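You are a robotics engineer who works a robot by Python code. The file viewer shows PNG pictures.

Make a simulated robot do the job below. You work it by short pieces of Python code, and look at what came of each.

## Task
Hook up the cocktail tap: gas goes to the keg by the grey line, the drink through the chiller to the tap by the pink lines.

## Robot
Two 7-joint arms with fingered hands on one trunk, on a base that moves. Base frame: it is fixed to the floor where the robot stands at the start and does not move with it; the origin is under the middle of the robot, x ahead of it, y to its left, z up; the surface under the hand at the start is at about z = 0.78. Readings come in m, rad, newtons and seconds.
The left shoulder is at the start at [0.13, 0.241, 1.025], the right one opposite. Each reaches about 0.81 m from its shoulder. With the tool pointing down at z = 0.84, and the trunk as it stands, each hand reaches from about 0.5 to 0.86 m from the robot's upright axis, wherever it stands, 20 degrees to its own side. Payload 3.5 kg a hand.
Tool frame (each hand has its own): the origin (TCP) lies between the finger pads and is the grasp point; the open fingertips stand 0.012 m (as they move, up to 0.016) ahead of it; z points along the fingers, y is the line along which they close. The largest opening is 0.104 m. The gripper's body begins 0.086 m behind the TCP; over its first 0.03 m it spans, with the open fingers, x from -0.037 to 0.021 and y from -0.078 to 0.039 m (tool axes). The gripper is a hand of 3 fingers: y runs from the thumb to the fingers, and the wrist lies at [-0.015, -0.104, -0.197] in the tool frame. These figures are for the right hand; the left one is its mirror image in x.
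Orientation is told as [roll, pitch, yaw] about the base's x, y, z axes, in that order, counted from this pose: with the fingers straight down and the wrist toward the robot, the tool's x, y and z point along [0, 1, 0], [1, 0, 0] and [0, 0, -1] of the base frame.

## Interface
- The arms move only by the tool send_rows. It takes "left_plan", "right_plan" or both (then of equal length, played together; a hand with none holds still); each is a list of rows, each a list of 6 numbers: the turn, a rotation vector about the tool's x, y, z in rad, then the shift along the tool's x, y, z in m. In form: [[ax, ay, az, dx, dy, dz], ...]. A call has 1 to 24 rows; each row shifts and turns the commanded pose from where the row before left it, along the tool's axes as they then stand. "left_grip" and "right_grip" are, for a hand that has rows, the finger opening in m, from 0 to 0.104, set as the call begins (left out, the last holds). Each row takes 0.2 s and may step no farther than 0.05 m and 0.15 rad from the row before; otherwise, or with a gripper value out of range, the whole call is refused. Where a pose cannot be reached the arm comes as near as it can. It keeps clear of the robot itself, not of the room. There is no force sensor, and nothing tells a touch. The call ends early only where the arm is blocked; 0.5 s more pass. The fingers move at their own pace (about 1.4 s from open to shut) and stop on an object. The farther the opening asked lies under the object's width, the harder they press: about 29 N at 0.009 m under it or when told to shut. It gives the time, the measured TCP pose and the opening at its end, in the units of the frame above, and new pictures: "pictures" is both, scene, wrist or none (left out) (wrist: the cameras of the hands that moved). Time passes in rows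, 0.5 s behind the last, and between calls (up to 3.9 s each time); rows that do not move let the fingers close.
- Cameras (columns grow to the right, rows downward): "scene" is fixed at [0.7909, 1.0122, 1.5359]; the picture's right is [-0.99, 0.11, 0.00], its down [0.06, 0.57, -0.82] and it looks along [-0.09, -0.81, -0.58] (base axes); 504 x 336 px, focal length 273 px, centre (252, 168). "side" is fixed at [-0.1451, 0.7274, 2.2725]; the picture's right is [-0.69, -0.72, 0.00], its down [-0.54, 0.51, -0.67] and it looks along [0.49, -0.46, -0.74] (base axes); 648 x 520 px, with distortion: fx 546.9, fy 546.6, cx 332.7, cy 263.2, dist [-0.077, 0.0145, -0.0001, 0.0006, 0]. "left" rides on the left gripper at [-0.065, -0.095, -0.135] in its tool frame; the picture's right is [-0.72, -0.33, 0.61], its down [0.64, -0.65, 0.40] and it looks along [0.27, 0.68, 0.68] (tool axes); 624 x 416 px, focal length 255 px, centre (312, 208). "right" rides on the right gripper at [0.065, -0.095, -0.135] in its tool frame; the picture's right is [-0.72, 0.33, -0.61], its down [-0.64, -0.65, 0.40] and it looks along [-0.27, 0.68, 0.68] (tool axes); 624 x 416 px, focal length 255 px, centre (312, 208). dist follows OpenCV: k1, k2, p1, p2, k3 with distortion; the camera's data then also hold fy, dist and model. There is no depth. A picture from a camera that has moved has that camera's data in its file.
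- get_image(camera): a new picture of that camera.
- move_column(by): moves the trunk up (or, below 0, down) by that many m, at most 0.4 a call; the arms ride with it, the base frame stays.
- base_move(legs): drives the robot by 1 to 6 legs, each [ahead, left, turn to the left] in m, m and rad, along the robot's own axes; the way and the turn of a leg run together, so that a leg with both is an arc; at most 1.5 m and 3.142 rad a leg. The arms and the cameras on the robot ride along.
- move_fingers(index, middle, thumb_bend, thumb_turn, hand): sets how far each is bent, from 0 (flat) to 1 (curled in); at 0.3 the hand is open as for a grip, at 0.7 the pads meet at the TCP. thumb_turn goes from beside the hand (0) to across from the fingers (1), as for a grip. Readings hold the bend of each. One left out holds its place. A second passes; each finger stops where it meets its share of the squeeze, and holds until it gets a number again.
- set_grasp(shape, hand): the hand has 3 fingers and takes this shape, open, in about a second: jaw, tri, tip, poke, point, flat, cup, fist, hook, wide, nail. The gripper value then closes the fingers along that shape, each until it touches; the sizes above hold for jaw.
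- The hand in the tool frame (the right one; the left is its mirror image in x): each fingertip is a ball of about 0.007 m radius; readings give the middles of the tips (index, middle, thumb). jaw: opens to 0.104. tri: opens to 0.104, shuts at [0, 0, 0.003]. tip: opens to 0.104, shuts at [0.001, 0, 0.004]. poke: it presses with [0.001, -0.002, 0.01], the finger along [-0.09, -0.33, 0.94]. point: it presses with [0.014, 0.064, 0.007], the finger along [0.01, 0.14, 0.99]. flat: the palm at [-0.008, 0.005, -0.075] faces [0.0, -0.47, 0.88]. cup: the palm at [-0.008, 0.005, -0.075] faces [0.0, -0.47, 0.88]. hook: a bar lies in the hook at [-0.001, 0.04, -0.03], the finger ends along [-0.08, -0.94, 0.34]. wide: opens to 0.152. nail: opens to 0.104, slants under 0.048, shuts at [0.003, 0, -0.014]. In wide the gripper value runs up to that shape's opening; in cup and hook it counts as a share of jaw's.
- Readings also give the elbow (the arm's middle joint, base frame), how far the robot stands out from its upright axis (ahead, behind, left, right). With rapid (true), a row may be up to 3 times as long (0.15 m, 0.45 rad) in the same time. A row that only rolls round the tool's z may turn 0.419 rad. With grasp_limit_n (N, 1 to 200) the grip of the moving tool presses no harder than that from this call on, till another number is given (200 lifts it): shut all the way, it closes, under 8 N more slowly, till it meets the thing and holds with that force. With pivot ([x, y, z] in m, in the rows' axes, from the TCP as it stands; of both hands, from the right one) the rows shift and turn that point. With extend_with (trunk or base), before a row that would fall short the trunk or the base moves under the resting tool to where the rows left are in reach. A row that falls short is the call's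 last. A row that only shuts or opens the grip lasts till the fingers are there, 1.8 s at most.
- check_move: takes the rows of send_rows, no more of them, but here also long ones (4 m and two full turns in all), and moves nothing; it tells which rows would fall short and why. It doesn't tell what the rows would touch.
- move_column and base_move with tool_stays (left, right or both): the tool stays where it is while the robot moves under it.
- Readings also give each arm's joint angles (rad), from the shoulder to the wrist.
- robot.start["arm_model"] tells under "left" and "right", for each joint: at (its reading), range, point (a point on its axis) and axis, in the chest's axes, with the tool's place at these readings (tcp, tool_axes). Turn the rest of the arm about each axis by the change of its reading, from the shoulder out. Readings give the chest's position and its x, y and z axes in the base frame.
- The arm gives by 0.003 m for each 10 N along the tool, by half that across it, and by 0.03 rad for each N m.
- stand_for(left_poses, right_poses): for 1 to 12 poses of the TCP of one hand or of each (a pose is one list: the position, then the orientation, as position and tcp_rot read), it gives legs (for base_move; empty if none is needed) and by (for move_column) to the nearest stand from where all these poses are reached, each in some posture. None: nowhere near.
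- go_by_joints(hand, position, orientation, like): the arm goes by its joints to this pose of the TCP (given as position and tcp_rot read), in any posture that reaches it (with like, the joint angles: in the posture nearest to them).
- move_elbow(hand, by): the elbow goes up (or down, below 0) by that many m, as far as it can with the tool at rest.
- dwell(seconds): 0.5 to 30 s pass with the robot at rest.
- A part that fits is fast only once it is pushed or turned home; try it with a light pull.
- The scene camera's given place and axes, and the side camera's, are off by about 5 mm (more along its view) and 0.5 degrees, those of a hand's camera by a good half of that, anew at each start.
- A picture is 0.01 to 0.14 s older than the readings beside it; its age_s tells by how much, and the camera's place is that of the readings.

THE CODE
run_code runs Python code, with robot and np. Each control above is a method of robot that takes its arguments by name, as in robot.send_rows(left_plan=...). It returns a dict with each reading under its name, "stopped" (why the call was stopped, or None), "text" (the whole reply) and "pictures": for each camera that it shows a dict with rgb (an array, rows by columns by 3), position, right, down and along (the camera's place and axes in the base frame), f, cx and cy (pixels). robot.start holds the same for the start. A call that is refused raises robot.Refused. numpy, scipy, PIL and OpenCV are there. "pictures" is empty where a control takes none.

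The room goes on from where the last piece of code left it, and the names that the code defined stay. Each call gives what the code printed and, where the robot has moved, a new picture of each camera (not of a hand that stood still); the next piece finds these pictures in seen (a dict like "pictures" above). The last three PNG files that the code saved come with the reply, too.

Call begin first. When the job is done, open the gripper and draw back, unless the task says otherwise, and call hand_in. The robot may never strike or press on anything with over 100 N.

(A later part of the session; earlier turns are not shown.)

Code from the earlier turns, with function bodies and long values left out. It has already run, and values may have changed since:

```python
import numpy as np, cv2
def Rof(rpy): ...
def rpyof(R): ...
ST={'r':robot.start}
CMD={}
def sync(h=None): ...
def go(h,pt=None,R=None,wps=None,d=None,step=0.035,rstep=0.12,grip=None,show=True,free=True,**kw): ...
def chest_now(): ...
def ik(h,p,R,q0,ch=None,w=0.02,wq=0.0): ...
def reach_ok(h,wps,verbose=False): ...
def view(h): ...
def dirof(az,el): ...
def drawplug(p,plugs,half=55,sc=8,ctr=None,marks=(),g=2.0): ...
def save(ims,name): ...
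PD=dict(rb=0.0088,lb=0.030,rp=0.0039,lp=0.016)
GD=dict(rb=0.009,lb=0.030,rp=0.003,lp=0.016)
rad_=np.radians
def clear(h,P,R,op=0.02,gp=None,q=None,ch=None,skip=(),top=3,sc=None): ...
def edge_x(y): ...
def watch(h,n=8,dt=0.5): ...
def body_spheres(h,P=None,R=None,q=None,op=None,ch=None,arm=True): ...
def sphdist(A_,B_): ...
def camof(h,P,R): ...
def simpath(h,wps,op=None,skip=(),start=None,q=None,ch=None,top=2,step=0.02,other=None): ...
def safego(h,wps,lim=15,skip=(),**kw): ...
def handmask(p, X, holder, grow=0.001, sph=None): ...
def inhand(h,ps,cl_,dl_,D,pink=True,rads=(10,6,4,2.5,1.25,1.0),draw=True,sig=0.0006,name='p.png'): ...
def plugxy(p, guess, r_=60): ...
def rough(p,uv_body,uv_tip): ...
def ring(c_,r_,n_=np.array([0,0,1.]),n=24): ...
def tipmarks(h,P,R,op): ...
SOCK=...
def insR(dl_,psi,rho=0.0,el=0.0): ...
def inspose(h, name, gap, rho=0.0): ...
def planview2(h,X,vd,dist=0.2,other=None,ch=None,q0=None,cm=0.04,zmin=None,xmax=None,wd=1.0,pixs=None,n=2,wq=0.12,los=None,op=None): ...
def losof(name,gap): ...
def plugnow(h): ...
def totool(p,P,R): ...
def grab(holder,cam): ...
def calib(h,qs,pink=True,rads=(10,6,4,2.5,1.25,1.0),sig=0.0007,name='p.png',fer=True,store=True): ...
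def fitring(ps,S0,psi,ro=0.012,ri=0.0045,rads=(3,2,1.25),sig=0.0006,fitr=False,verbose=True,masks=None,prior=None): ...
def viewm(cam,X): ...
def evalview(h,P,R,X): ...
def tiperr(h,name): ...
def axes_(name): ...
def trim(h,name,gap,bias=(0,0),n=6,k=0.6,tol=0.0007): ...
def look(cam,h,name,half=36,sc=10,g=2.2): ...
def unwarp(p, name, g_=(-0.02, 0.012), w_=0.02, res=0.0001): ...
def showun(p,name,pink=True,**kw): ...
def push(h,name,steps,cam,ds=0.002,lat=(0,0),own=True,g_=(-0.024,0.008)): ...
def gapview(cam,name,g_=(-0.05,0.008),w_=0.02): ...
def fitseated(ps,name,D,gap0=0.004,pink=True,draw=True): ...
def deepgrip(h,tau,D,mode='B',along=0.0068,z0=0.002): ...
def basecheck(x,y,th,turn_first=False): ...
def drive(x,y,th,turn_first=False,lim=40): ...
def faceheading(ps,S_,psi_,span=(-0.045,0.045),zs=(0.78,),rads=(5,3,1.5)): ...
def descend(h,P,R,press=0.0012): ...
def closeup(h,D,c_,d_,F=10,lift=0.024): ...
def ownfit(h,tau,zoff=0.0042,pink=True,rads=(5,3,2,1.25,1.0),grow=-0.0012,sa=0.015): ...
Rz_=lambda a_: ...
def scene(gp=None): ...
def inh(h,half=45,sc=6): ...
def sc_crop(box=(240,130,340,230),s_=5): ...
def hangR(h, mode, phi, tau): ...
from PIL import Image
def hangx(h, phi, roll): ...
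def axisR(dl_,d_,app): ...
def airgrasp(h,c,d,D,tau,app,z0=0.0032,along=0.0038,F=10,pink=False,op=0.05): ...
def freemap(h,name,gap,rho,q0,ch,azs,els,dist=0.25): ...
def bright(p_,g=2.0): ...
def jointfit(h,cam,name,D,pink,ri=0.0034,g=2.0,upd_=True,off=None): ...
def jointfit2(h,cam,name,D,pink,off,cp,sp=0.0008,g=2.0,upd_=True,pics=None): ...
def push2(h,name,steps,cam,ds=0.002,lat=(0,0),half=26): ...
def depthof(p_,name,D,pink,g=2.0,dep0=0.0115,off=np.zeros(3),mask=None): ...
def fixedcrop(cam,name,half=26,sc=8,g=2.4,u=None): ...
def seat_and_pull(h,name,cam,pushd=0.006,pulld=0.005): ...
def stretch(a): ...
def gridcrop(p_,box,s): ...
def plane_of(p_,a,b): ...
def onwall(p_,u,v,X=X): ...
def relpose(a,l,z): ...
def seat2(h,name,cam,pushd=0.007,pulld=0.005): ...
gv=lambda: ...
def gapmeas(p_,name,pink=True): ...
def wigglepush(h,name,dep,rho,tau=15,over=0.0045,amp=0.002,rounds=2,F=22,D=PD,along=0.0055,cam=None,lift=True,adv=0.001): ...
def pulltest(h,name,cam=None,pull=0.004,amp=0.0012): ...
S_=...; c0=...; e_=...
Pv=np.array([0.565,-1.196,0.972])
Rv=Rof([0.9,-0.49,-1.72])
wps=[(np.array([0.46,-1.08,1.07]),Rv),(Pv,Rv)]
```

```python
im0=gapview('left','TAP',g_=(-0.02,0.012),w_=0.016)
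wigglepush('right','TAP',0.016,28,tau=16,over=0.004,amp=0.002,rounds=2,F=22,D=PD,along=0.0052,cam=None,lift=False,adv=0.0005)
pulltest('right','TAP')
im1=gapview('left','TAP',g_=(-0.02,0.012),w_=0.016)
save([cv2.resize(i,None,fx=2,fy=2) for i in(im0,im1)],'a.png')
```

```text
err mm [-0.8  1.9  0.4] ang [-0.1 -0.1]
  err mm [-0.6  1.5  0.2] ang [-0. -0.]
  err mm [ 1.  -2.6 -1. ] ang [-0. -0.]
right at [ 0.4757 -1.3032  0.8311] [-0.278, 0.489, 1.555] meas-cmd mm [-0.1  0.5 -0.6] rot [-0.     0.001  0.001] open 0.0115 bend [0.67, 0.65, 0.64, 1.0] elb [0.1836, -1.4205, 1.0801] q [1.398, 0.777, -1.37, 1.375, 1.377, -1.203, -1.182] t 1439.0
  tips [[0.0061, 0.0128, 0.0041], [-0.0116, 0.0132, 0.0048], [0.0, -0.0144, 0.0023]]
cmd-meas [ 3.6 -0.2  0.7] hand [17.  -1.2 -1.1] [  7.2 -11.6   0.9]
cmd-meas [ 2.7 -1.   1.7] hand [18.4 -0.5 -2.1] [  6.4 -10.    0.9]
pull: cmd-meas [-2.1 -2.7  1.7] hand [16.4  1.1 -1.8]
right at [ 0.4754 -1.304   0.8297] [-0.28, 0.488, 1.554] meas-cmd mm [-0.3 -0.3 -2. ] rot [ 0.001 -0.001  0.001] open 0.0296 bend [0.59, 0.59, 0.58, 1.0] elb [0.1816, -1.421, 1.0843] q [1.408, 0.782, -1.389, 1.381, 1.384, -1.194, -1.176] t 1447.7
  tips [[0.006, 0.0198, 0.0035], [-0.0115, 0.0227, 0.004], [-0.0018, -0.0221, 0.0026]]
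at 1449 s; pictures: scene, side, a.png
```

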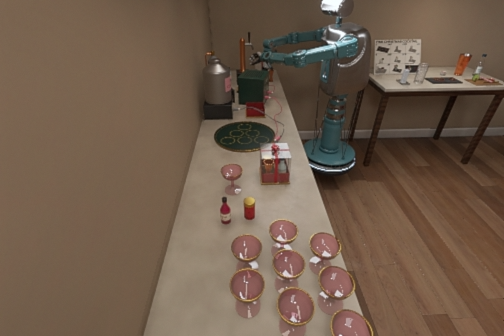

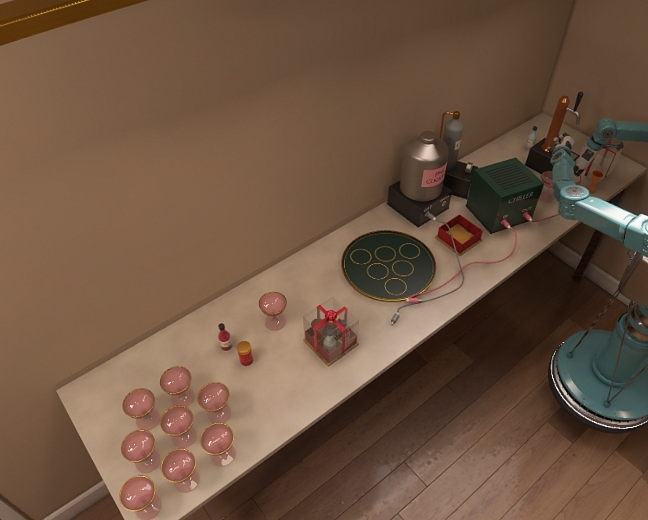

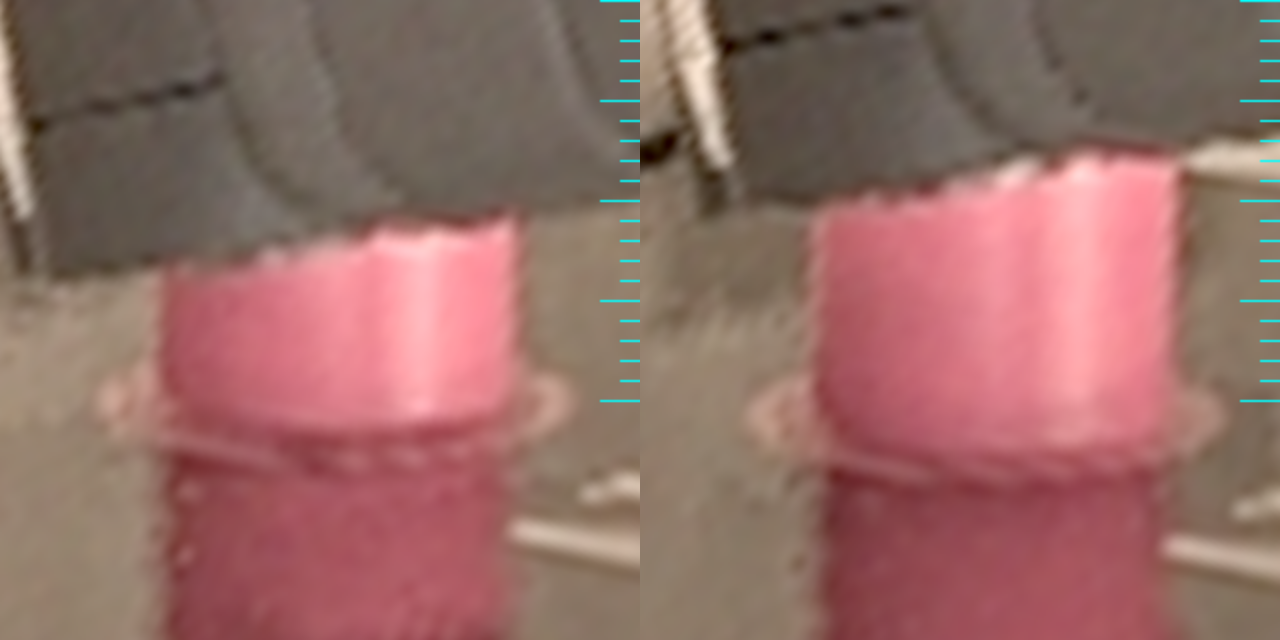

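```python
sync()
safego('left',[(np.array([0.46,-1.08,1.07]),Rv),(np.array([0.42,-0.85,1.12]),Rof([0.5,-0.3,-1.2]))],lim=30)
p,R=CMD['right']
safego('right',[(p-0.07*R[:,2]-[0.012,0,0],R),(np.array([0.40,-1.21,1.03]),R),(np.array([0.38,-1.15,1.12]),Rof([0.1,0,0.9]))],lim=15)
for h in('left','right'):
  for tau in(10,16):
    for rho in(-45,-30,-15,0,15,30,45):
        deepgrip(h,tau,GD,'B',along=0.0052,z0=0.0025);P,R=inspose(h,'kGAS',-0.016,rho)
        print(h,tau,rho,np.round(P,3),np.round(rpyof(R),2),clear(h,P,R,0.028,top=3))
```

```text
seg 0 ikerr 0.0001 margin 0.43 q [ 1.43  0.47 -1.27  1.91  0.56 -0.55  0.01] [(65.9, 'chiller', 'forearm'), (74.9, 'tower', 'middle'), (121.5, 'glass1', 'thumb')] other 64
 seg 1 ikerr 0.0000 margin 0.30 q [ 1.7   1.04 -1.12  2.22  1.27 -0.99  0.03] [(105.6, 'chiller', 'thumb'), (176.1, 'glass1', 'thumb')] other 147
left at [ 0.4193 -0.8468  1.113 ] [0.501, -0.307, -1.204] meas-cmd mm [-0.7  3.2 -7. ] rot [-0.006 -0.003 -0.004] open 0.0275 bend [0.59, 0.59, 0.59, 1.0] elb [0.1789, -0.4947, 1.1584] q [1.653, 1.068, -1.11, 2.232, 1.25, -0.96, 0.03] t 1451.9
!! big error [-0.0007  0.0032 -0.007 ]
 seg 0 ikerr 0.0000 margin 0.63 q [ 1.53  0.86 -1.35  1.74  1.4  -1.38 -0.89] [(32.0, 'tapstand', 'middle'), (38.6, 'jigger', 'thumb'), (64.7, 'glass1', 'middle')] other 320
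 seg 1 ikerr 0.0000 margin 0.42 q [ 1.75  0.78 -1.28  1.82  1.56 -1.59 -0.71] [(72.9, 'glass1', 'middle'), (73.5, 'jigger', 'index'), (117.8, 'tower', 'thumb')] other 248
 seg 2 ikerr 0.0000 margin 0.43 q [ 1.81  0.85 -1.13  1.8   1.79 -1.39  0.09] [(135.6, 'tower', 'thumb'), (148.0, 'sidewall', 'elbow'), (150.6, 'glass1', 'middle')] other 216
right at [ 0.3787 -1.1493  1.1183] [0.101, -0.001, 0.892] meas-cmd mm [-1.3  0.7 -1.7] rot [ 0.001  0.    -0.008] open 0.029 bend [0.59, 0.59, 0.58, 1.0] elb [0.1835, -1.4366, 1.1763] q [1.758, 0.834, -1.068, 1.808, 1.759, -1.419, 0.108] t 1455.3
left 10 -45 [ 0.72  -0.63   0.832] [ 0.17  0.79 -1.65] [(2.4, 'keg', 'wrist'), (3.2, 'kegstand', 'middle'), (26.7, 'table', 'index')]
left 10 -30 [ 0.72  -0.63   0.832] [ 0.17  0.52 -1.65] [(3.2, 'kegstand', 'middle'), (7.2, 'keg', 'wrist'), (30.6, 'table', 'index')]
left 10 -15 [ 0.72  -0.629  0.833] [ 0.17  0.26 -1.65] [(3.2, 'kegstand', 'middle'), (14.9, 'keg', 'middle'), (35.4, 'table', 'index')]
left 10 0 [ 0.72  -0.629  0.833] [ 0.17  0.   -1.65] [(3.2, 'kegstand', 'middle'), (14.0, 'keg', 'middle'), (40.8, 'table', 'index')]
left 10 15 [ 0.72  -0.628  0.833] [ 0.17 -0.26 -1.65] [(3.2, 'kegstand', 'middle'), (14.5, 'keg', 'middle'), (36.9, 'table', 'thumb')]
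left 10 30 [ 0.72  -0.627  0.832] [ 0.17 -0.52 -1.65] [(3.2, 'kegstand', 'middle'), (16.2, 'keg', 'middle'), (31.9, 'table', 'thumb')]
left 10 45 [ 0.72  -0.627  0.832] [ 0.17 -0.79 -1.65] [(3.2, 'kegstand', 'middle'), (18.3, 'keg', 'middle'), (27.6, 'table', 'thumb')]
left 16 -45 [ 0.72  -0.63   0.832] [ 0.28  0.79 -1.65] [(3.3, 'kegstand', 'middle'), (20.4, 'keg', 'flange'), (26.3, 'table', 'index')]
left 16 -30 [ 0.72  -0.63   0.832] [ 0.28  0.52 -1.65] [(3.3, 'kegstand', 'middle'), (23.1, 'keg', 'middle'), (30.1, 'table', 'index')]
left 16 -15 [ 0.72  -0.629  0.833] [ 0.28  0.26 -1.65] [(3.3, 'kegstand', 'middle'), (19.8, 'keg', 'middle'), (34.9, 'table', 'index')]
left 16 0 [ 0.72  -0.629  0.833] [ 0.28  0.   -1.65] [(3.3, 'kegstand', 'middle'), (17.7, 'keg', 'middle'), (40.2, 'table', 'index')]
left 16 15 [ 0.72  -0.628  0.833] [ 0.28 -0.26 -1.65] [(3.3, 'kegstand', 'middle'), (17.4, 'keg', 'middle'), (36.9, 'table', 'thumb')]
left 16 30 [ 0.72  -0.627  0.832] [ 0.28 -0.52 -1.65] [(3.3, 'kegstand', 'middle'), (18.3, 'keg', 'middle'), (31.9, 'table', 'thumb')]
left 16 45 [ 0.72  -0.627  0.832] [ 0.28 -0.79 -1.65] [(3.3, 'kegstand', 'middle'), (19.6, 'keg', 'middle'), (27.6, 'table', 'thumb')]
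right 10 -45 [ 0.72  -0.63   0.832] [-0.17 -0.79  1.5 ] [(-54.8, 'chiller', 'wrist'), (0.8, 'gasstand', 'wrist'), (1.4, 'kegstand', 'flange')]
right 10 -30 [ 0.72  -0.63   0.832] [-0.17 -0.52  1.5 ] [(-38.5, 'chiller', 'wrist'), (3.1, 'kegstand', 'middle'), (14.8, 'keg', 'palm')]
right 10 -15 [ 0.72  -0.629  0.833] [-0.17 -0.26  1.5 ] [(3.1, 'kegstand', 'middle'), (5.9, 'chiller', 'wrist'), (12.7, 'keg', 'palm')]
right 10 0 [ 0.72  -0.629  0.833] [-0.17  0.    1.5 ] [(3.1, 'kegstand', 'middle'), (5.3, 'keg', 'flange'), (40.8, 'table', 'index')]
right 10 15 [ 0.72  -0.628  0.833] [-0.17  0.26  1.5 ] [(1.2, 'keg', 'wrist'), (3.1, 'kegstand', 'middle'), (35.4, 'table', 'index')]
right 10 30 [ 0.72  -0.627  0.832] [-0.17  0.52  1.5 ] [(3.1, 'kegstand', 'middle'), (13.6, 'keg', 'wrist'), (30.6, 'table', 'index')]
right 10 45 [ 0.72  -0.627  0.832] [-0.17  0.79  1.5 ] [(3.1, 'kegstand', 'middle'), (26.7, 'table', 'index'), (30.4, 'keg', 'thumb')]
right 16 -45 [ 0.72  -0.63   0.832] [-0.28 -0.79  1.5 ] [(-65.7, 'chiller', 'wrist'), (3.2, 'kegstand', 'middle'), (15.9, 'gasstand', 'wrist')]
right 16 -30 [ 0.72  -0.63   0.832] [-0.28 -0.52  1.5 ] [(-42.6, 'chiller', 'wrist'), (3.2, 'kegstand', 'middle'), (25.8, 'keg', 'palm')]
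right 16 -15 [ 0.72  -0.629  0.833] [-0.28 -0.26  1.5 ] [(0.1, 'chiller', 'wrist'), (3.2, 'kegstand', 'middle'), (25.1, 'keg', 'palm')]
right 16 0 [ 0.72  -0.629  0.833] [-0.28  0.    1.5 ] [(3.2, 'kegstand', 'middle'), (20.3, 'keg', 'flange'), (40.2, 'table', 'index')]
right 16 15 [ 0.72  -0.628  0.833] [-0.28  0.26  1.5 ] [(3.2, 'kegstand', 'middle'), (21.9, 'keg', 'wrist'), (34.9, 'table', 'index')]
right 16 30 [ 0.72  -0.627  0.832] [-0.28  0.52  1.5 ] [(3.2, 'kegstand', 'middle'), (30.1, 'table', 'index'), (30.2, 'keg', 'thumb')]
right 16 45 [ 0.72  -0.627  0.832] [-0.28  0.79  1.5 ] [(3.2, 'kegstand', 'middle'), (26.3, 'table', 'index'), (31.8, 'keg', 'thumb')]
at 1455 s; pictures: scene, right, left, side
```

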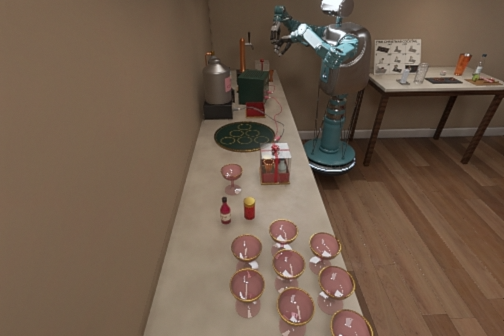

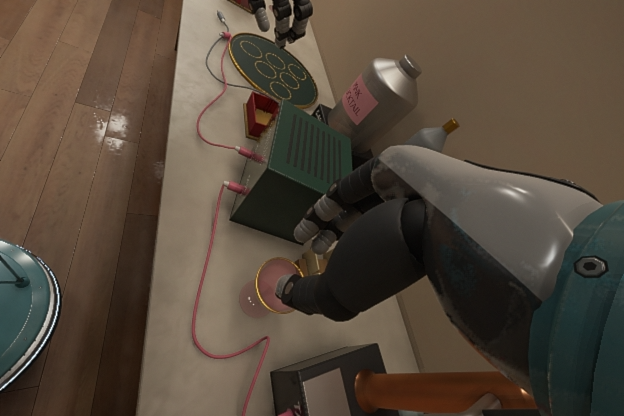

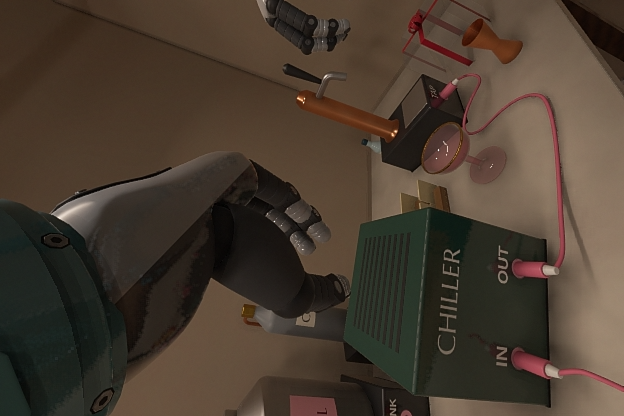

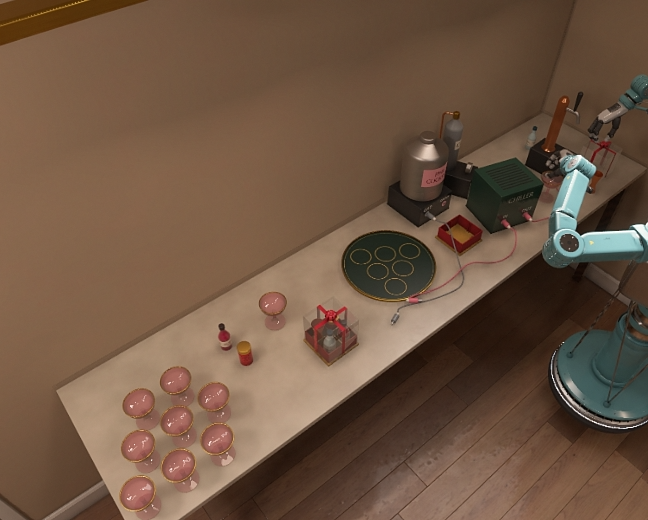

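```python
if drive(0.07,-0.48,0.22):
    sync()
    deepgrip('right',16,GD,'B',along=0.0052,z0=0.0025)
    P,R=inspose('right','kGAS',-0.012,38)
    wps=[(np.array([0.62,-0.56,1.02]),R),(P-0.10*R[:,2]-[0.02,0,0],R),(P-0.045*R[:,2]-[0.003,0,0],R),(P,R)]
    simpath('right',wps);print(reach_ok('right',wps[:3]))
    print(GD,PD)
```

```text
base path [(139, 'chiller'), (150, 'sidewall'), (162, 'tower')]
t 1459.3 stopped None base [0.0657, -0.4801, 0.222] trunk [-0.255, 0.499]
  left [0.5304, -0.216, 1.1128] [0.503, -0.309, -0.927] open 0.0275 elb [0.2009, 0.057, 1.1549] q [1.655, 1.066, -1.11, 2.234, 1.248, -0.962, 0.033]
  right [0.5747, -0.5177, 1.1176] [0.101, 0.003, 1.171] open 0.029 elb [0.4588, -0.8487, 1.1773] q [1.759, 0.833, -1.068, 1.803, 1.759, -1.421, 0.105]
 seg 0 ikerr 0.0000 margin 0.31 q [ 1.84  0.6  -1.44  1.68  1.45 -1.7  -0.38] [(144.5, 'chiller', 'elbow'), (145.0, 'keg', 'thumb')] other 218
 seg 1 ikerr 0.0000 margin 0.34 q [ 1.66  0.56 -1.56  1.47  1.3  -1.45 -0.52] [(63.3, 'redbox', 'index'), (67.3, 'kegstand', 'middle'), (123.9, 'keg', 'thumb')] other 229
 seg 2 ikerr 0.0000 margin 0.58 q [ 1.59  0.58 -1.58  1.33  1.28 -1.35 -0.65] [(22.8, 'kegstand', 'middle'), (35.2, 'redbox', 'index')] other 250
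 seg 3 ikerr 0.0000 margin 0.69 q [ 1.53  0.6  -1.59  1.25  1.26 -1.26 -0.74] [(7.2, 'kegstand', 'middle'), (27.6, 'table', 'index'), (34.7, 'redbox', 'index')] other 297
True
{'rb': 0.009, 'lb': 0.03, 'rp': 0.003, 'lp': 0.016} {'rb': 0.0088, 'lb': 0.03, 'rp': 0.0039, 'lp': 0.016}
at 1459 s; pictures: scene, right, left, side
```

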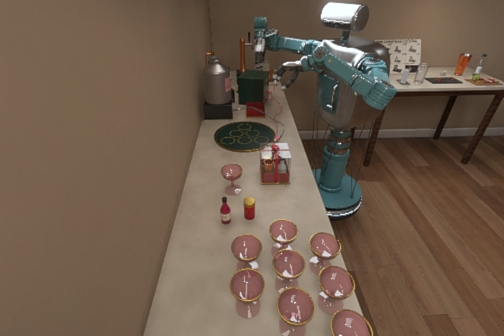

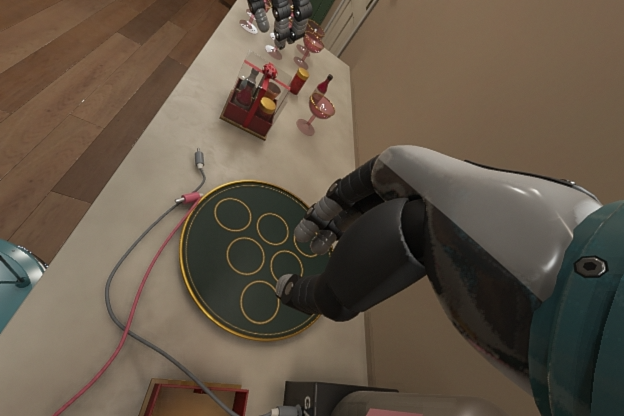

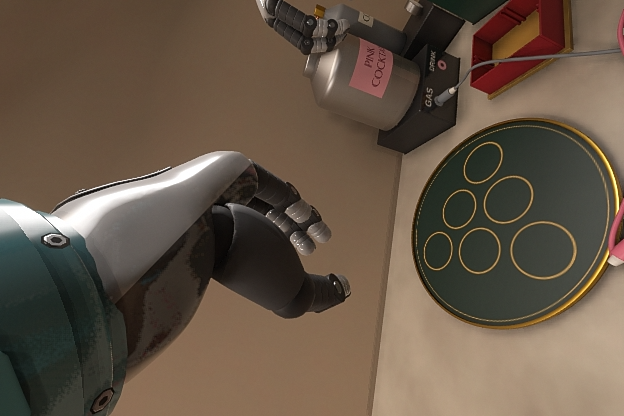

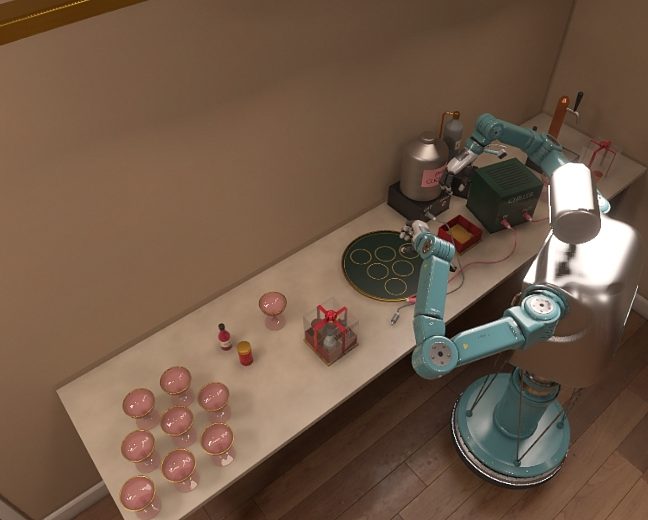

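```python
wps=[(np.array([0.64,-0.56,0.97]),R),(P-0.10*R[:,2]-[0.02,0,0],R),(P-0.045*R[:,2]-[0.003,0,0],R)]
if safego('right',wps,lim=15):
    po=view('right');S_,psi_=SOCK['kGAS'];e_=dirof(psi_,0)
    c0=S_-(0.031-0.0115)*e_
    save([drawplug(po,[(c0,e_,GD)],half=45,sc=8,g=2.0,marks=[ring(S_,0.012,e_)])],'a.png')
    qT,_,_=ik('right',P,R,ST['r']['right_joint angles'])
    O_=np.r_[body_spheres('right'),body_spheres('right',P,R,qT,0.02,chest_now())]
    X=S_-0.005*e_;los=[S_-0.002*e_+[0,0.005,0.0],S_-0.005*e_+[0,0.006,0.0]]
    for az,el in((-80,-15),(-75,-25)):
        vs=planview2('left',X,dirof(rad_(az),rad_(el)),dist=0.22,other=O_,los=los,n=3,cm=0.04)
```

```text
seg 0 ikerr 0.0000 margin 0.40 q [ 1.75  0.59 -1.49  1.62  1.37 -1.6  -0.42] [(118.7, 'redbox', 'index'), (125.6, 'kegstand', 'middle'), (129.4, 'chiller', 'elbow')] other 219
 seg 1 ikerr 0.0000 margin 0.44 q [ 1.65  0.56 -1.54  1.47  1.29 -1.46 -0.52] [(63.3, 'redbox', 'index'), (67.3, 'kegstand', 'middle')] other 227
 seg 2 ikerr 0.0000 margin 0.57 q [ 1.58  0.58 -1.57  1.33  1.27 -1.35 -0.65] [(22.8, 'kegstand', 'middle'), (35.2, 'redbox', 'index')] other 250
right at [ 0.7046 -0.5984  0.8674] [-0.282, 0.662, 1.49] meas-cmd mm [1.9 0.9 1.1] rot [ 0.001 -0.002 -0.004] open 0.029 bend [0.59, 0.59, 0.58, 1.0] elb [0.4866, -0.769, 1.1078] q [1.546, 0.576, -1.499, 1.325, 1.225, -1.389, -0.665] t 1462.4
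view left P [ 0.782 -0.48   0.948] rpy [ 1.   -0.71 -1.61] q [ 1.38 -0.15 -1.55  0.46  0.39  0.57  0.2 ] pix [522. 109.] dist 0.272 az/el [-67. -15.] cost 2.55 occ [1 1] [(81.7, 'tray', 'camera'), (96.7, 'table', 'camera')] other 39
view left P [ 0.792 -0.46   0.918] rpy [ 1.02 -0.35 -1.61] q [ 1.43 -0.15 -1.62  0.47  0.01  0.43  0.37] pix [403.  74.] dist 0.296 az/el [-71. -14.] cost 2.70 occ [1 1] [(86.1, 'tray', 'camera'), (101.1, 'table', 'camera')] other 38
view left P [ 0.812 -0.442  0.899] rpy [ 1.37  0.24 -1.59] q [ 1.42 -0.19 -1.7   0.52 -0.03  0.11 -0.18] pix [240.  65.] dist 0.306 az/el [-76. -11.] cost 2.76 occ [1 1] [(74.6, 'tray', 'camera'), (89.6, 'table', 'camera')] other 33
view left P [ 0.79  -0.485  0.939] rpy [ 0.72 -0.66 -1.31] q [ 1.44 -0.14 -1.6   0.6   0.35  0.24  0.45] pix [522. 112.] dist 0.264 az/el [-63. -22.] cost 2.43 occ [1 1] [(91.5, 'keg', 'index'), (108.1, 'kegstand', 'index')] other 38
view left P [ 0.763 -0.477  0.85 ] rpy [-1.01 -0.11  0.27] q [ 1.23 -0.16 -1.35  0.53  1.65 -0.09  0.51] pix [509. 324.] dist 0.265 az/el [-64. -31.] cost 2.43 occ [1 1] [(38.6, 'tray', 'middle'), (53.6, 'table', 'middle')] other 54
view left P [ 0.734 -0.487  0.847] rpy [-0.76 -0.2  -0.11] q [ 1.26 -0.17 -1.21  0.49  1.85 -0.41 -0.15] pix [457. 223.] dist 0.274 az/el [-60. -31.] cost 2.62 occ [1 1] [(37.9, 'tray', 'thumb'), (52.9, 'table', 'thumb')] other 46
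at 1462 s; pictures: scene, right, side, a.png
```

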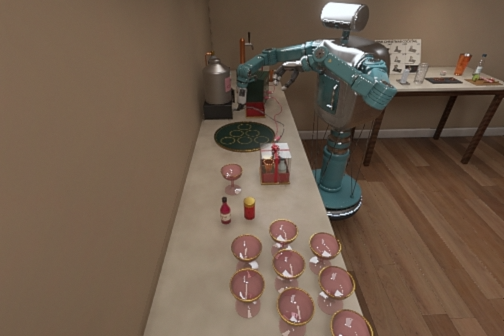

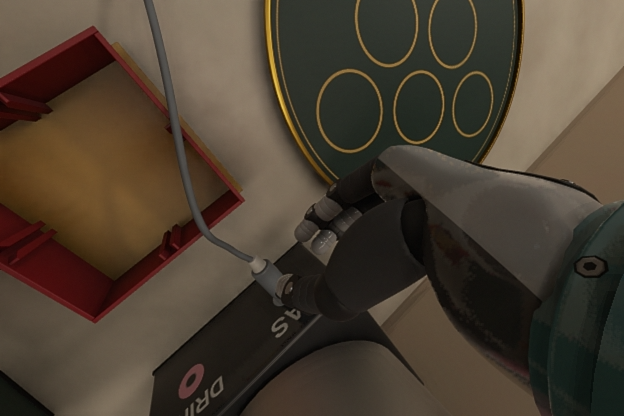

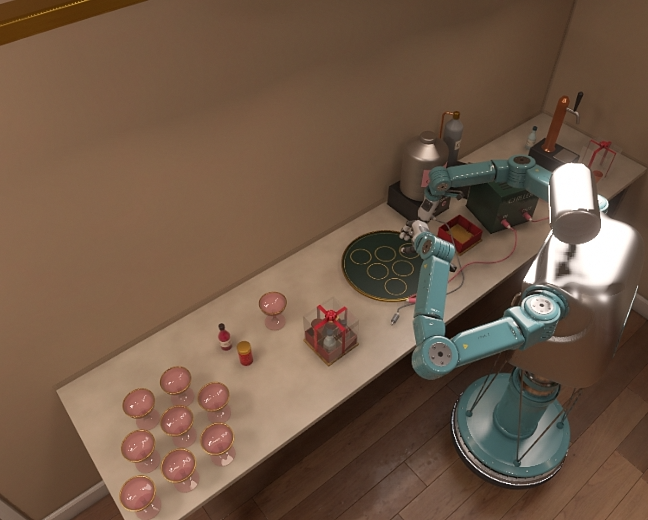

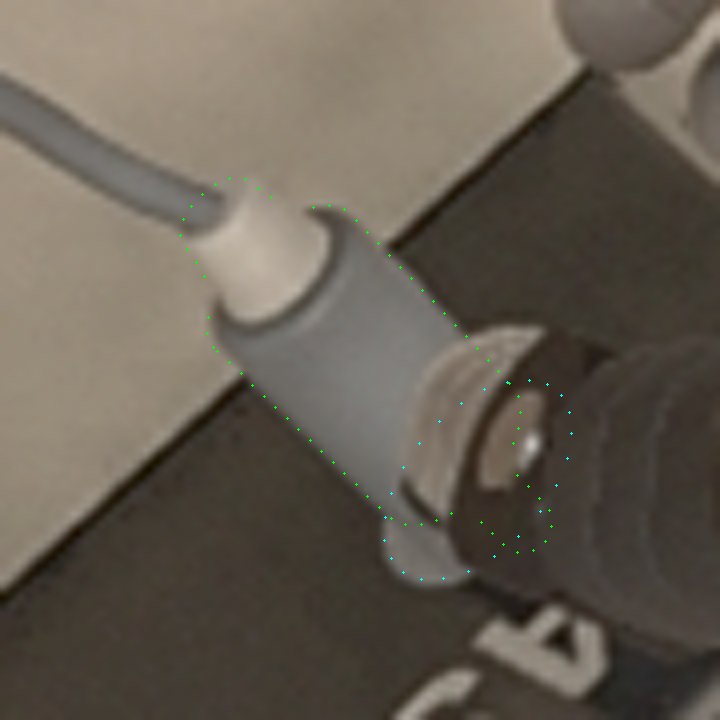

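```python
Pv=np.array([0.785,-0.482,0.94]);Rv=Rof([0.8,-0.66,-1.4])
wps=[(np.array([0.68,-0.33,1.02]),Rv),(Pv,Rv)]
if safego('left',wps,lim=30):
    im=gapview('left','kGAS',g_=(-0.05,0.006),w_=0.016)
    save([im,drawplug(gapview.last,[(c0,e_,GD)],half=28,sc=10,g=2.0,marks=[ring(S_,0.012,e_)])],'a.png')
```

```text
seg 0 ikerr 0.0004 margin 0.30 q [ 1.58  0.65 -1.62  1.63  1.13  0.07 -0.3 ] [(167.9, 'gift', 'forearm'), (190.0, 'tray', 'camera')] other 152
 seg 1 ikerr 0.0004 margin 0.27 q [ 1.53 -0.13 -1.94  0.62  0.99  0.38  0.08] [(96.1, 'keg', 'index'), (104.4, 'tray', 'camera'), (141.2, 'table', 'camera')] other 38
left at [ 0.7849 -0.4829  0.9385] [0.799, -0.656, -1.403] meas-cmd mm [-0.1 -0.9 -1.5] rot [ 0.004  0.001 -0.004] open 0.0275 bend [0.59, 0.59, 0.59, 1.0] elb [0.3851, -0.2265, 1.0843] q [1.534, -0.141, -1.962, 0.599, 0.993, 0.396, 0.099] t 1465.2
at 1465 s; pictures: scene, left, side, a.png
```

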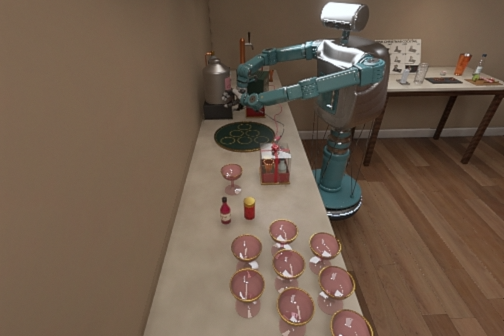

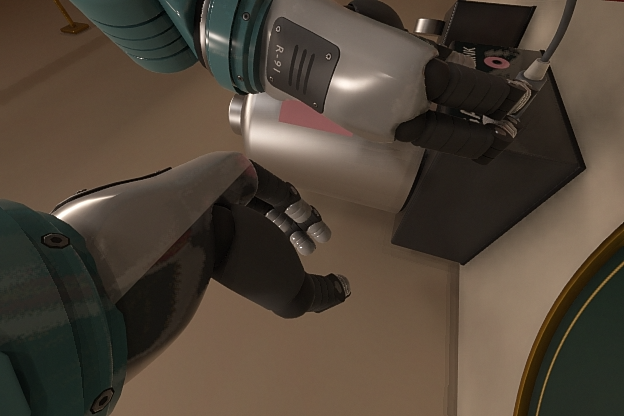

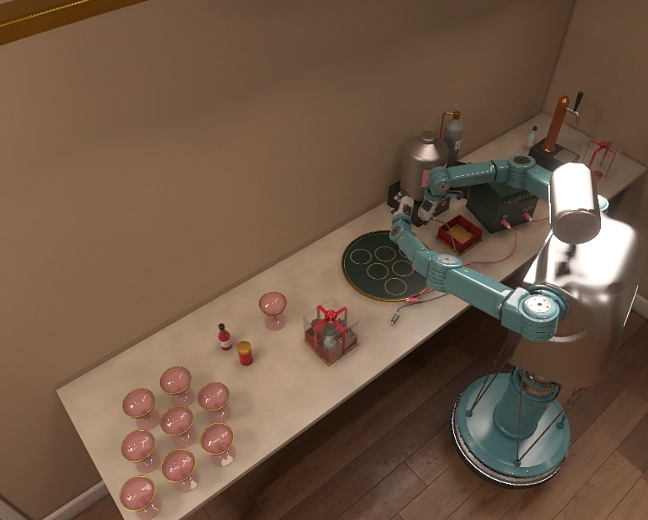

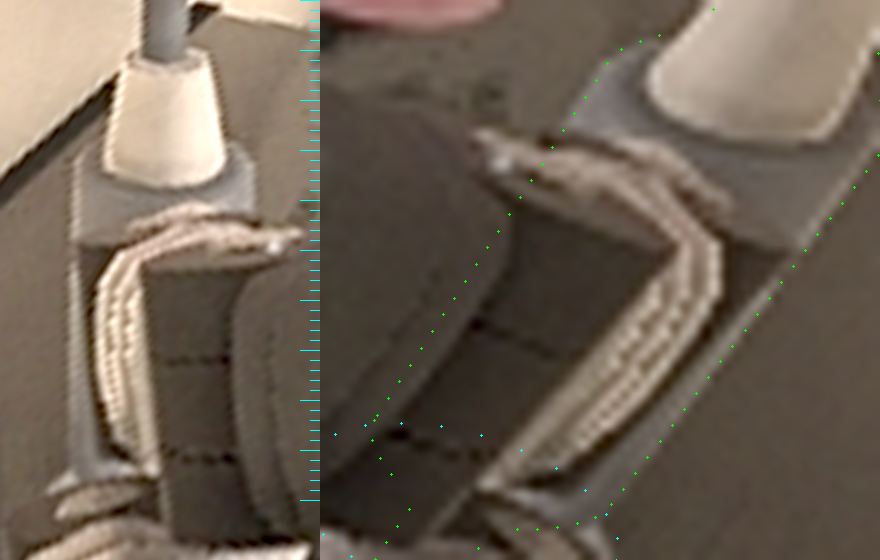

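```python
wigglepush('right','kGAS',0.012,38,tau=16,over=0.0048,amp=0.002,rounds=5,F=22,D=GD,along=0.0052,cam=None,lift=True,adv=0.0008)
p,R=CMD['right'];go('right',p-0.025*R[:,2]+[-0.005,-0.005,0.02],R,show=False)
im=gapview('left','kGAS',g_=(-0.05,0.006),w_=0.016)
cF=S_-0.015*e_
save([im,drawplug(gapview.last,[(cF,e_,GD)],half=34,sc=8,g=2.0,marks=[ring(S_,0.012,e_)]),drawplug(view('right'),[(cF,e_,GD)],half=34,sc=8,g=2.0,marks=[ring(S_,0.012,e_)])],'a.png')
```

```text
err mm [0.3 0.8 1.1] ang [-0.2  0.2]
  err mm [-0.8 -1.1  1. ] ang [0.  0.3]
  err mm [ 1.1 -0.6 -0.6] ang [0.  0.3]
  err mm [ 0.5  1.  -1.3] ang [0.  0.3]
right at [ 0.716  -0.6267  0.8334] [-0.287, 0.663, 1.489] meas-cmd mm [ 0.5 -0.2  1. ] rot [-0.001 -0.005 -0.001] open 0.0098 bend [0.66, 0.65, 0.65, 1.0] elb [0.481, -0.7812, 1.0909] q [1.482, 0.606, -1.501, 1.258, 1.203, -1.302, -0.745] t 1470.5
  tips [[0.0089, 0.0108, 0.0037], [-0.0101, 0.0129, 0.0042], [0.0001, -0.0134, 0.0028]]
cmd-meas [ 2.3 -0.8  1.6] hand [13.9  1.3 -1.4] [  8.9 -10.1   2.2]
cmd-meas [ 3.3 -0.1  0.3] hand [13.7  0.6 -0.2] [  3.8 -10.1   2.2]
cmd-meas [3.  1.3 0.9] hand [14.8 -0.8 -0.7] [  6.9 -10.1   0.6]
cmd-meas [3.3 1.  1.3] hand [15.3 -0.5 -1.1] [  6.9 -10.1   0.6]
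cmd-meas [3.5 0.1 1.5] hand [15.9  0.4 -1.3] [  6.9 -10.1   0.6]
right at [ 0.7198 -0.6262  0.831 ] [-0.282, 0.662, 1.5] meas-cmd mm [-0.2  0.6 -1.4] rot [ 0.    -0.001  0.007] open 0.0267 bend [0.59, 0.59, 0.59, 1.0] elb [0.4812, -0.7767, 1.0929] q [1.485, 0.595, -1.508, 1.232, 1.215, -1.297, -0.766] t 1483.8
  tips [[0.0061, 0.0208, 0.0036], [-0.0104, 0.021, 0.0046], [-0.0002, -0.0228, 0.0033]]
Traceback (most recent call last):
  File "code303", line 5, in <module>
    save([im,drawplug(gapview.last,[(cF,e_,GD)],half=34,sc=8,g=2.0,marks=[ring(S_,0.012,e_)]),drawplug(view('right'),[(cF,e_,GD)],half=34,sc=8,g=2.0,marks=[ring(S_,0.012,e_)])],'a.png')
    ~~~~^^^^^^^^^^^^^^^^^^^^^^^^^^^^^^^^^^^^^^^^^^^^^^^^^^^^^^^^^^^^^^^^^^^^^^^^^^^^^^^^^^^^^^^^^^^^^^^^^^^^^^^^^^^^^^^^^^^^^^^^^^^^^^^^^^^^^^^^^^^^^^^^^^^^^^^^^^^^^^^^^^^^^^^^^^^^^^^^^
  File "code48", line 82, in save
    def save(ims,name): Image.fromarray(np.hstack(ims) if isinstance(ims,list) else ims).save(name)
                                        ~~~~~~~~~^^^^^
ValueError: all the input array dimensions except for the concatenation axis must match exactly, but along dimension 0, the array at index 0 has size 560 and the array at index 1 has size 544
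at 1486 s; pictures: scene, right, side
```

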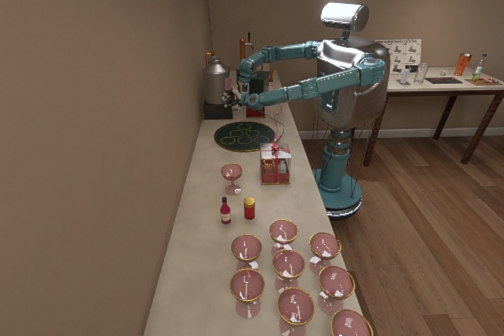

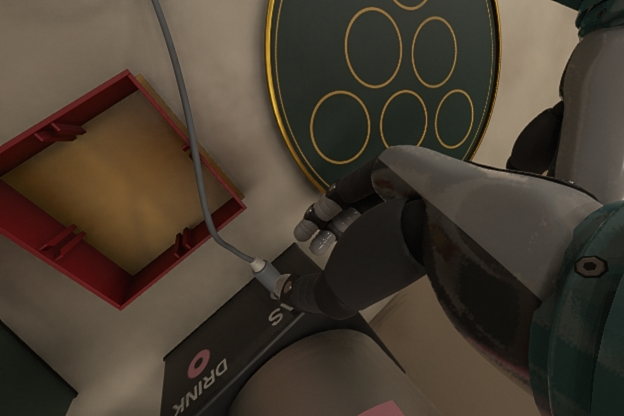

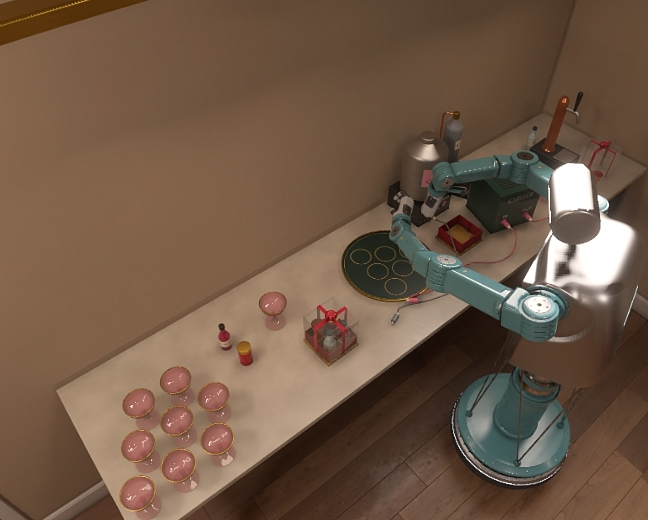

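```python
def save(ims,name):
    if isinstance(ims,list):
        H=max(i.shape[0] for i in ims);ims=np.hstack([np.pad(i,((0,H-i.shape[0]),(0,0),(0,0))) for i in ims])
    Image.fromarray(ims).save(name)
save([im,drawplug(gapview.last,[(cF,e_,GD)],half=35,sc=8,g=2.0,marks=[ring(S_,0.012,e_)]),drawplug(view('right'),[(cF,e_,GD)],half=35,sc=8,g=2.0,marks=[ring(S_,0.012,e_)])],'a.png')
```

```text
at 1486 s; pictures: a.png
```

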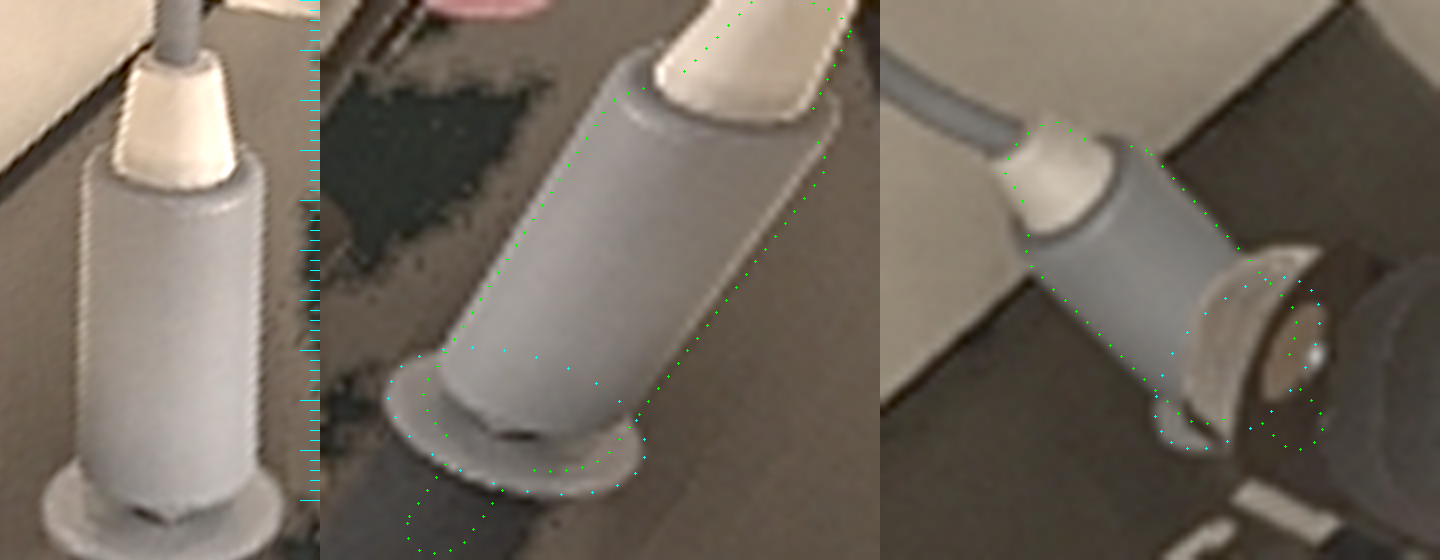

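```python
def lookgap(h,cam,name,D,up=(-0.005,-0.005,0.02)):
    S_,psi_=SOCK[name];e_=dirof(psi_,0);cF=S_-0.015*e_
    p,R=CMD[h];go(h,p-0.025*R[:,2]+up,R,show=False)
    im=gapview(cam,name,g_=(-0.05,0.008),w_=0.016)
    save([im,drawplug(gapview.last,[(cF,e_,D)],half=36,sc=8,g=2.0,marks=[ring(S_,0.012,e_)]),drawplug(view(h),[(cF,e_,D)],half=36,sc=8,g=2.0,marks=[ring(S_,0.012,e_)])],'a.png')
wigglepush('right','kGAS',0.0128,38,tau=16,over=0.0058,amp=0.002,rounds=5,F=24,D=GD,along=0.0052,cam=None,lift=True,adv=0.0008)
lookgap('right','left','kGAS',GD)
```

```text
err mm [0.6 1.4 0.9] ang [0.4 0.1]
  err mm [ 0.5 -1.  -0.6] ang [0.4 0.1]
right at [ 0.7151 -0.627   0.8309] [-0.279, 0.663, 1.501] meas-cmd mm [-1.6  0.3 -1. ] rot [-0.     0.001  0.003] open 0.0113 bend [0.66, 0.66, 0.64, 1.0] elb [0.4812, -0.7834, 1.0905] q [1.484, 0.606, -1.508, 1.253, 1.211, -1.3, -0.757] t 1490.6
  tips [[0.0038, 0.0108, 0.004], [-0.0121, 0.0129, 0.0038], [-0.0011, -0.0141, 0.0022]]
cmd-meas [ 5.9 -0.2  3.1] hand [12.5 -0.4 -3.8] [  2.3 -11.1  -0.5]
cmd-meas [ 5.8 -0.2  2.6] hand [13.4 -0.5 -3.2] [  4.3 -10.9  -0.5]
cmd-meas [6.6 0.  2.3] hand [13.4 -0.7 -2.9] [  4.3 -11.4  -0.5]
cmd-meas [4.7 0.5 3.1] hand [16.1 -1.2 -3.7] [  4.3 -11.5  -1.3]
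cmd-meas [5.7 0.3 2.2] hand [15.9 -1.1 -2.6] [  7.7 -12.6  -1.3]
right at [ 0.7191 -0.6266  0.8304] [-0.279, 0.662, 1.494] meas-cmd mm [-0.8  1.  -1.5] rot [ 0.001  0.001 -0.004] open 0.0282 bend [0.59, 0.59, 0.58, 1.0] elb [0.4848, -0.7749, 1.0911] q [1.487, 0.595, -1.513, 1.23, 1.216, -1.295, -0.759] t 1503.6
  tips [[0.0061, 0.0214, 0.0035], [-0.011, 0.0201, 0.0037], [0.0, -0.0236, 0.0022]]
at 1506 s; pictures: scene, side, a.png
```

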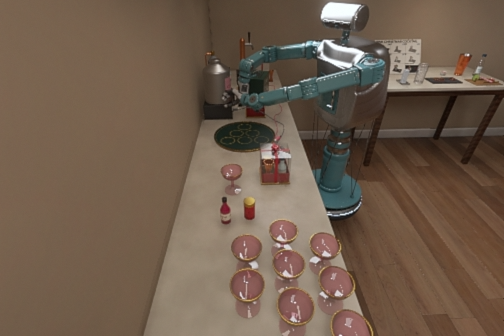

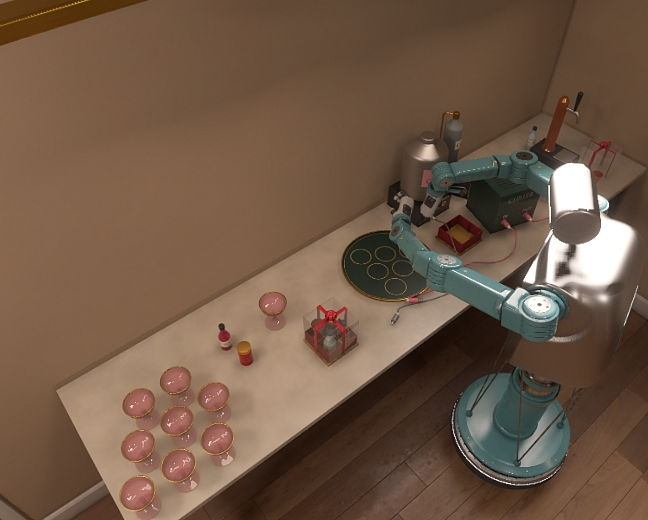

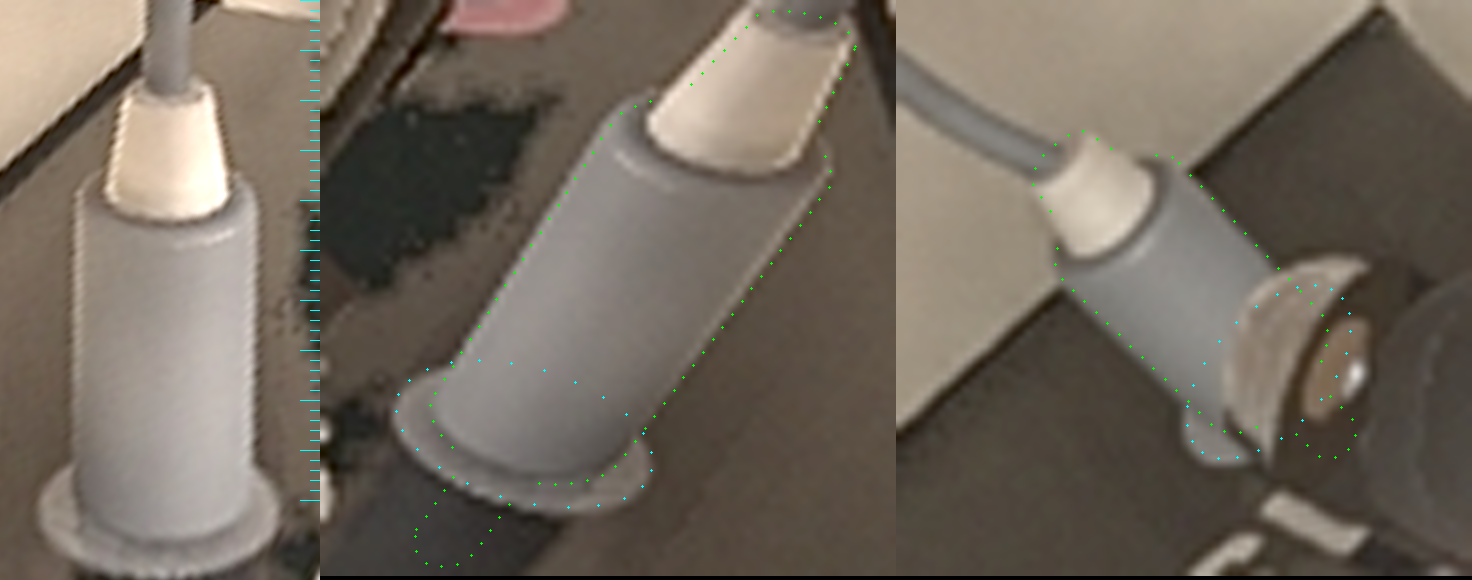

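```python
wigglepush('right','kGAS',0.0152,38,tau=16,over=0.0058,amp=0.002,rounds=3,F=24,D=GD,along=0.0052,cam=None,lift=False,adv=0.0006)
pulltest('right','kGAS',pull=0.0075)
lookgap('right','left','kGAS',GD)
```

```text
err mm [-0.6 -0.6  0.4] ang [-0.2 -0.1]
  err mm [ 0.8 -0.6  0.3] ang [-0.2 -0.1]
right at [ 0.7202 -0.6278  0.8322] [-0.277, 0.662, 1.494] meas-cmd mm [ 0.7 -1.   0.1] rot [ 0.001  0.001 -0.002] open 0.017 bend [0.67, 0.66, 0.63, 1.0] elb [0.4849, -0.7768, 1.0924] q [1.491, 0.593, -1.513, 1.223, 1.222, -1.299, -0.764] t 1509.8
  tips [[0.0057, 0.0129, 0.003], [-0.0111, 0.0136, 0.0028], [0.0, -0.0141, 0.0029]]
cmd-meas [ 3.8 -1.   1.8] hand [17.3  1.  -2. ] [  5.1 -10.7   2. ]
cmd-meas [ 3.9 -0.1  0.6] hand [17.9  0.2 -0.8] [  5.8 -10.7   1. ]
cmd-meas [ 3.6 -0.1  0.3] hand [18.8  0.1 -0.6] [  5.8 -10.7   1. ]
pull: cmd-meas [-3.   1.1 -0.9] hand [14.3 -1.1  1. ]
right at [ 0.7166 -0.6266  0.832 ] [-0.278, 0.662, 1.496] meas-cmd mm [-1.8  0.1 -0.1] rot [0.001 0.    0.   ] open 0.0276 bend [0.6, 0.6, 0.58, 1.0] elb [0.4833, -0.7794, 1.0947] q [1.497, 0.597, -1.527, 1.236, 1.227, -1.293, -0.754] t 1521.4
  tips [[0.0058, 0.0202, 0.0037], [-0.0128, 0.0204, 0.0042], [-0.0011, -0.0223, 0.0017]]
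at 1523 s; pictures: scene, right, side, a.png
```

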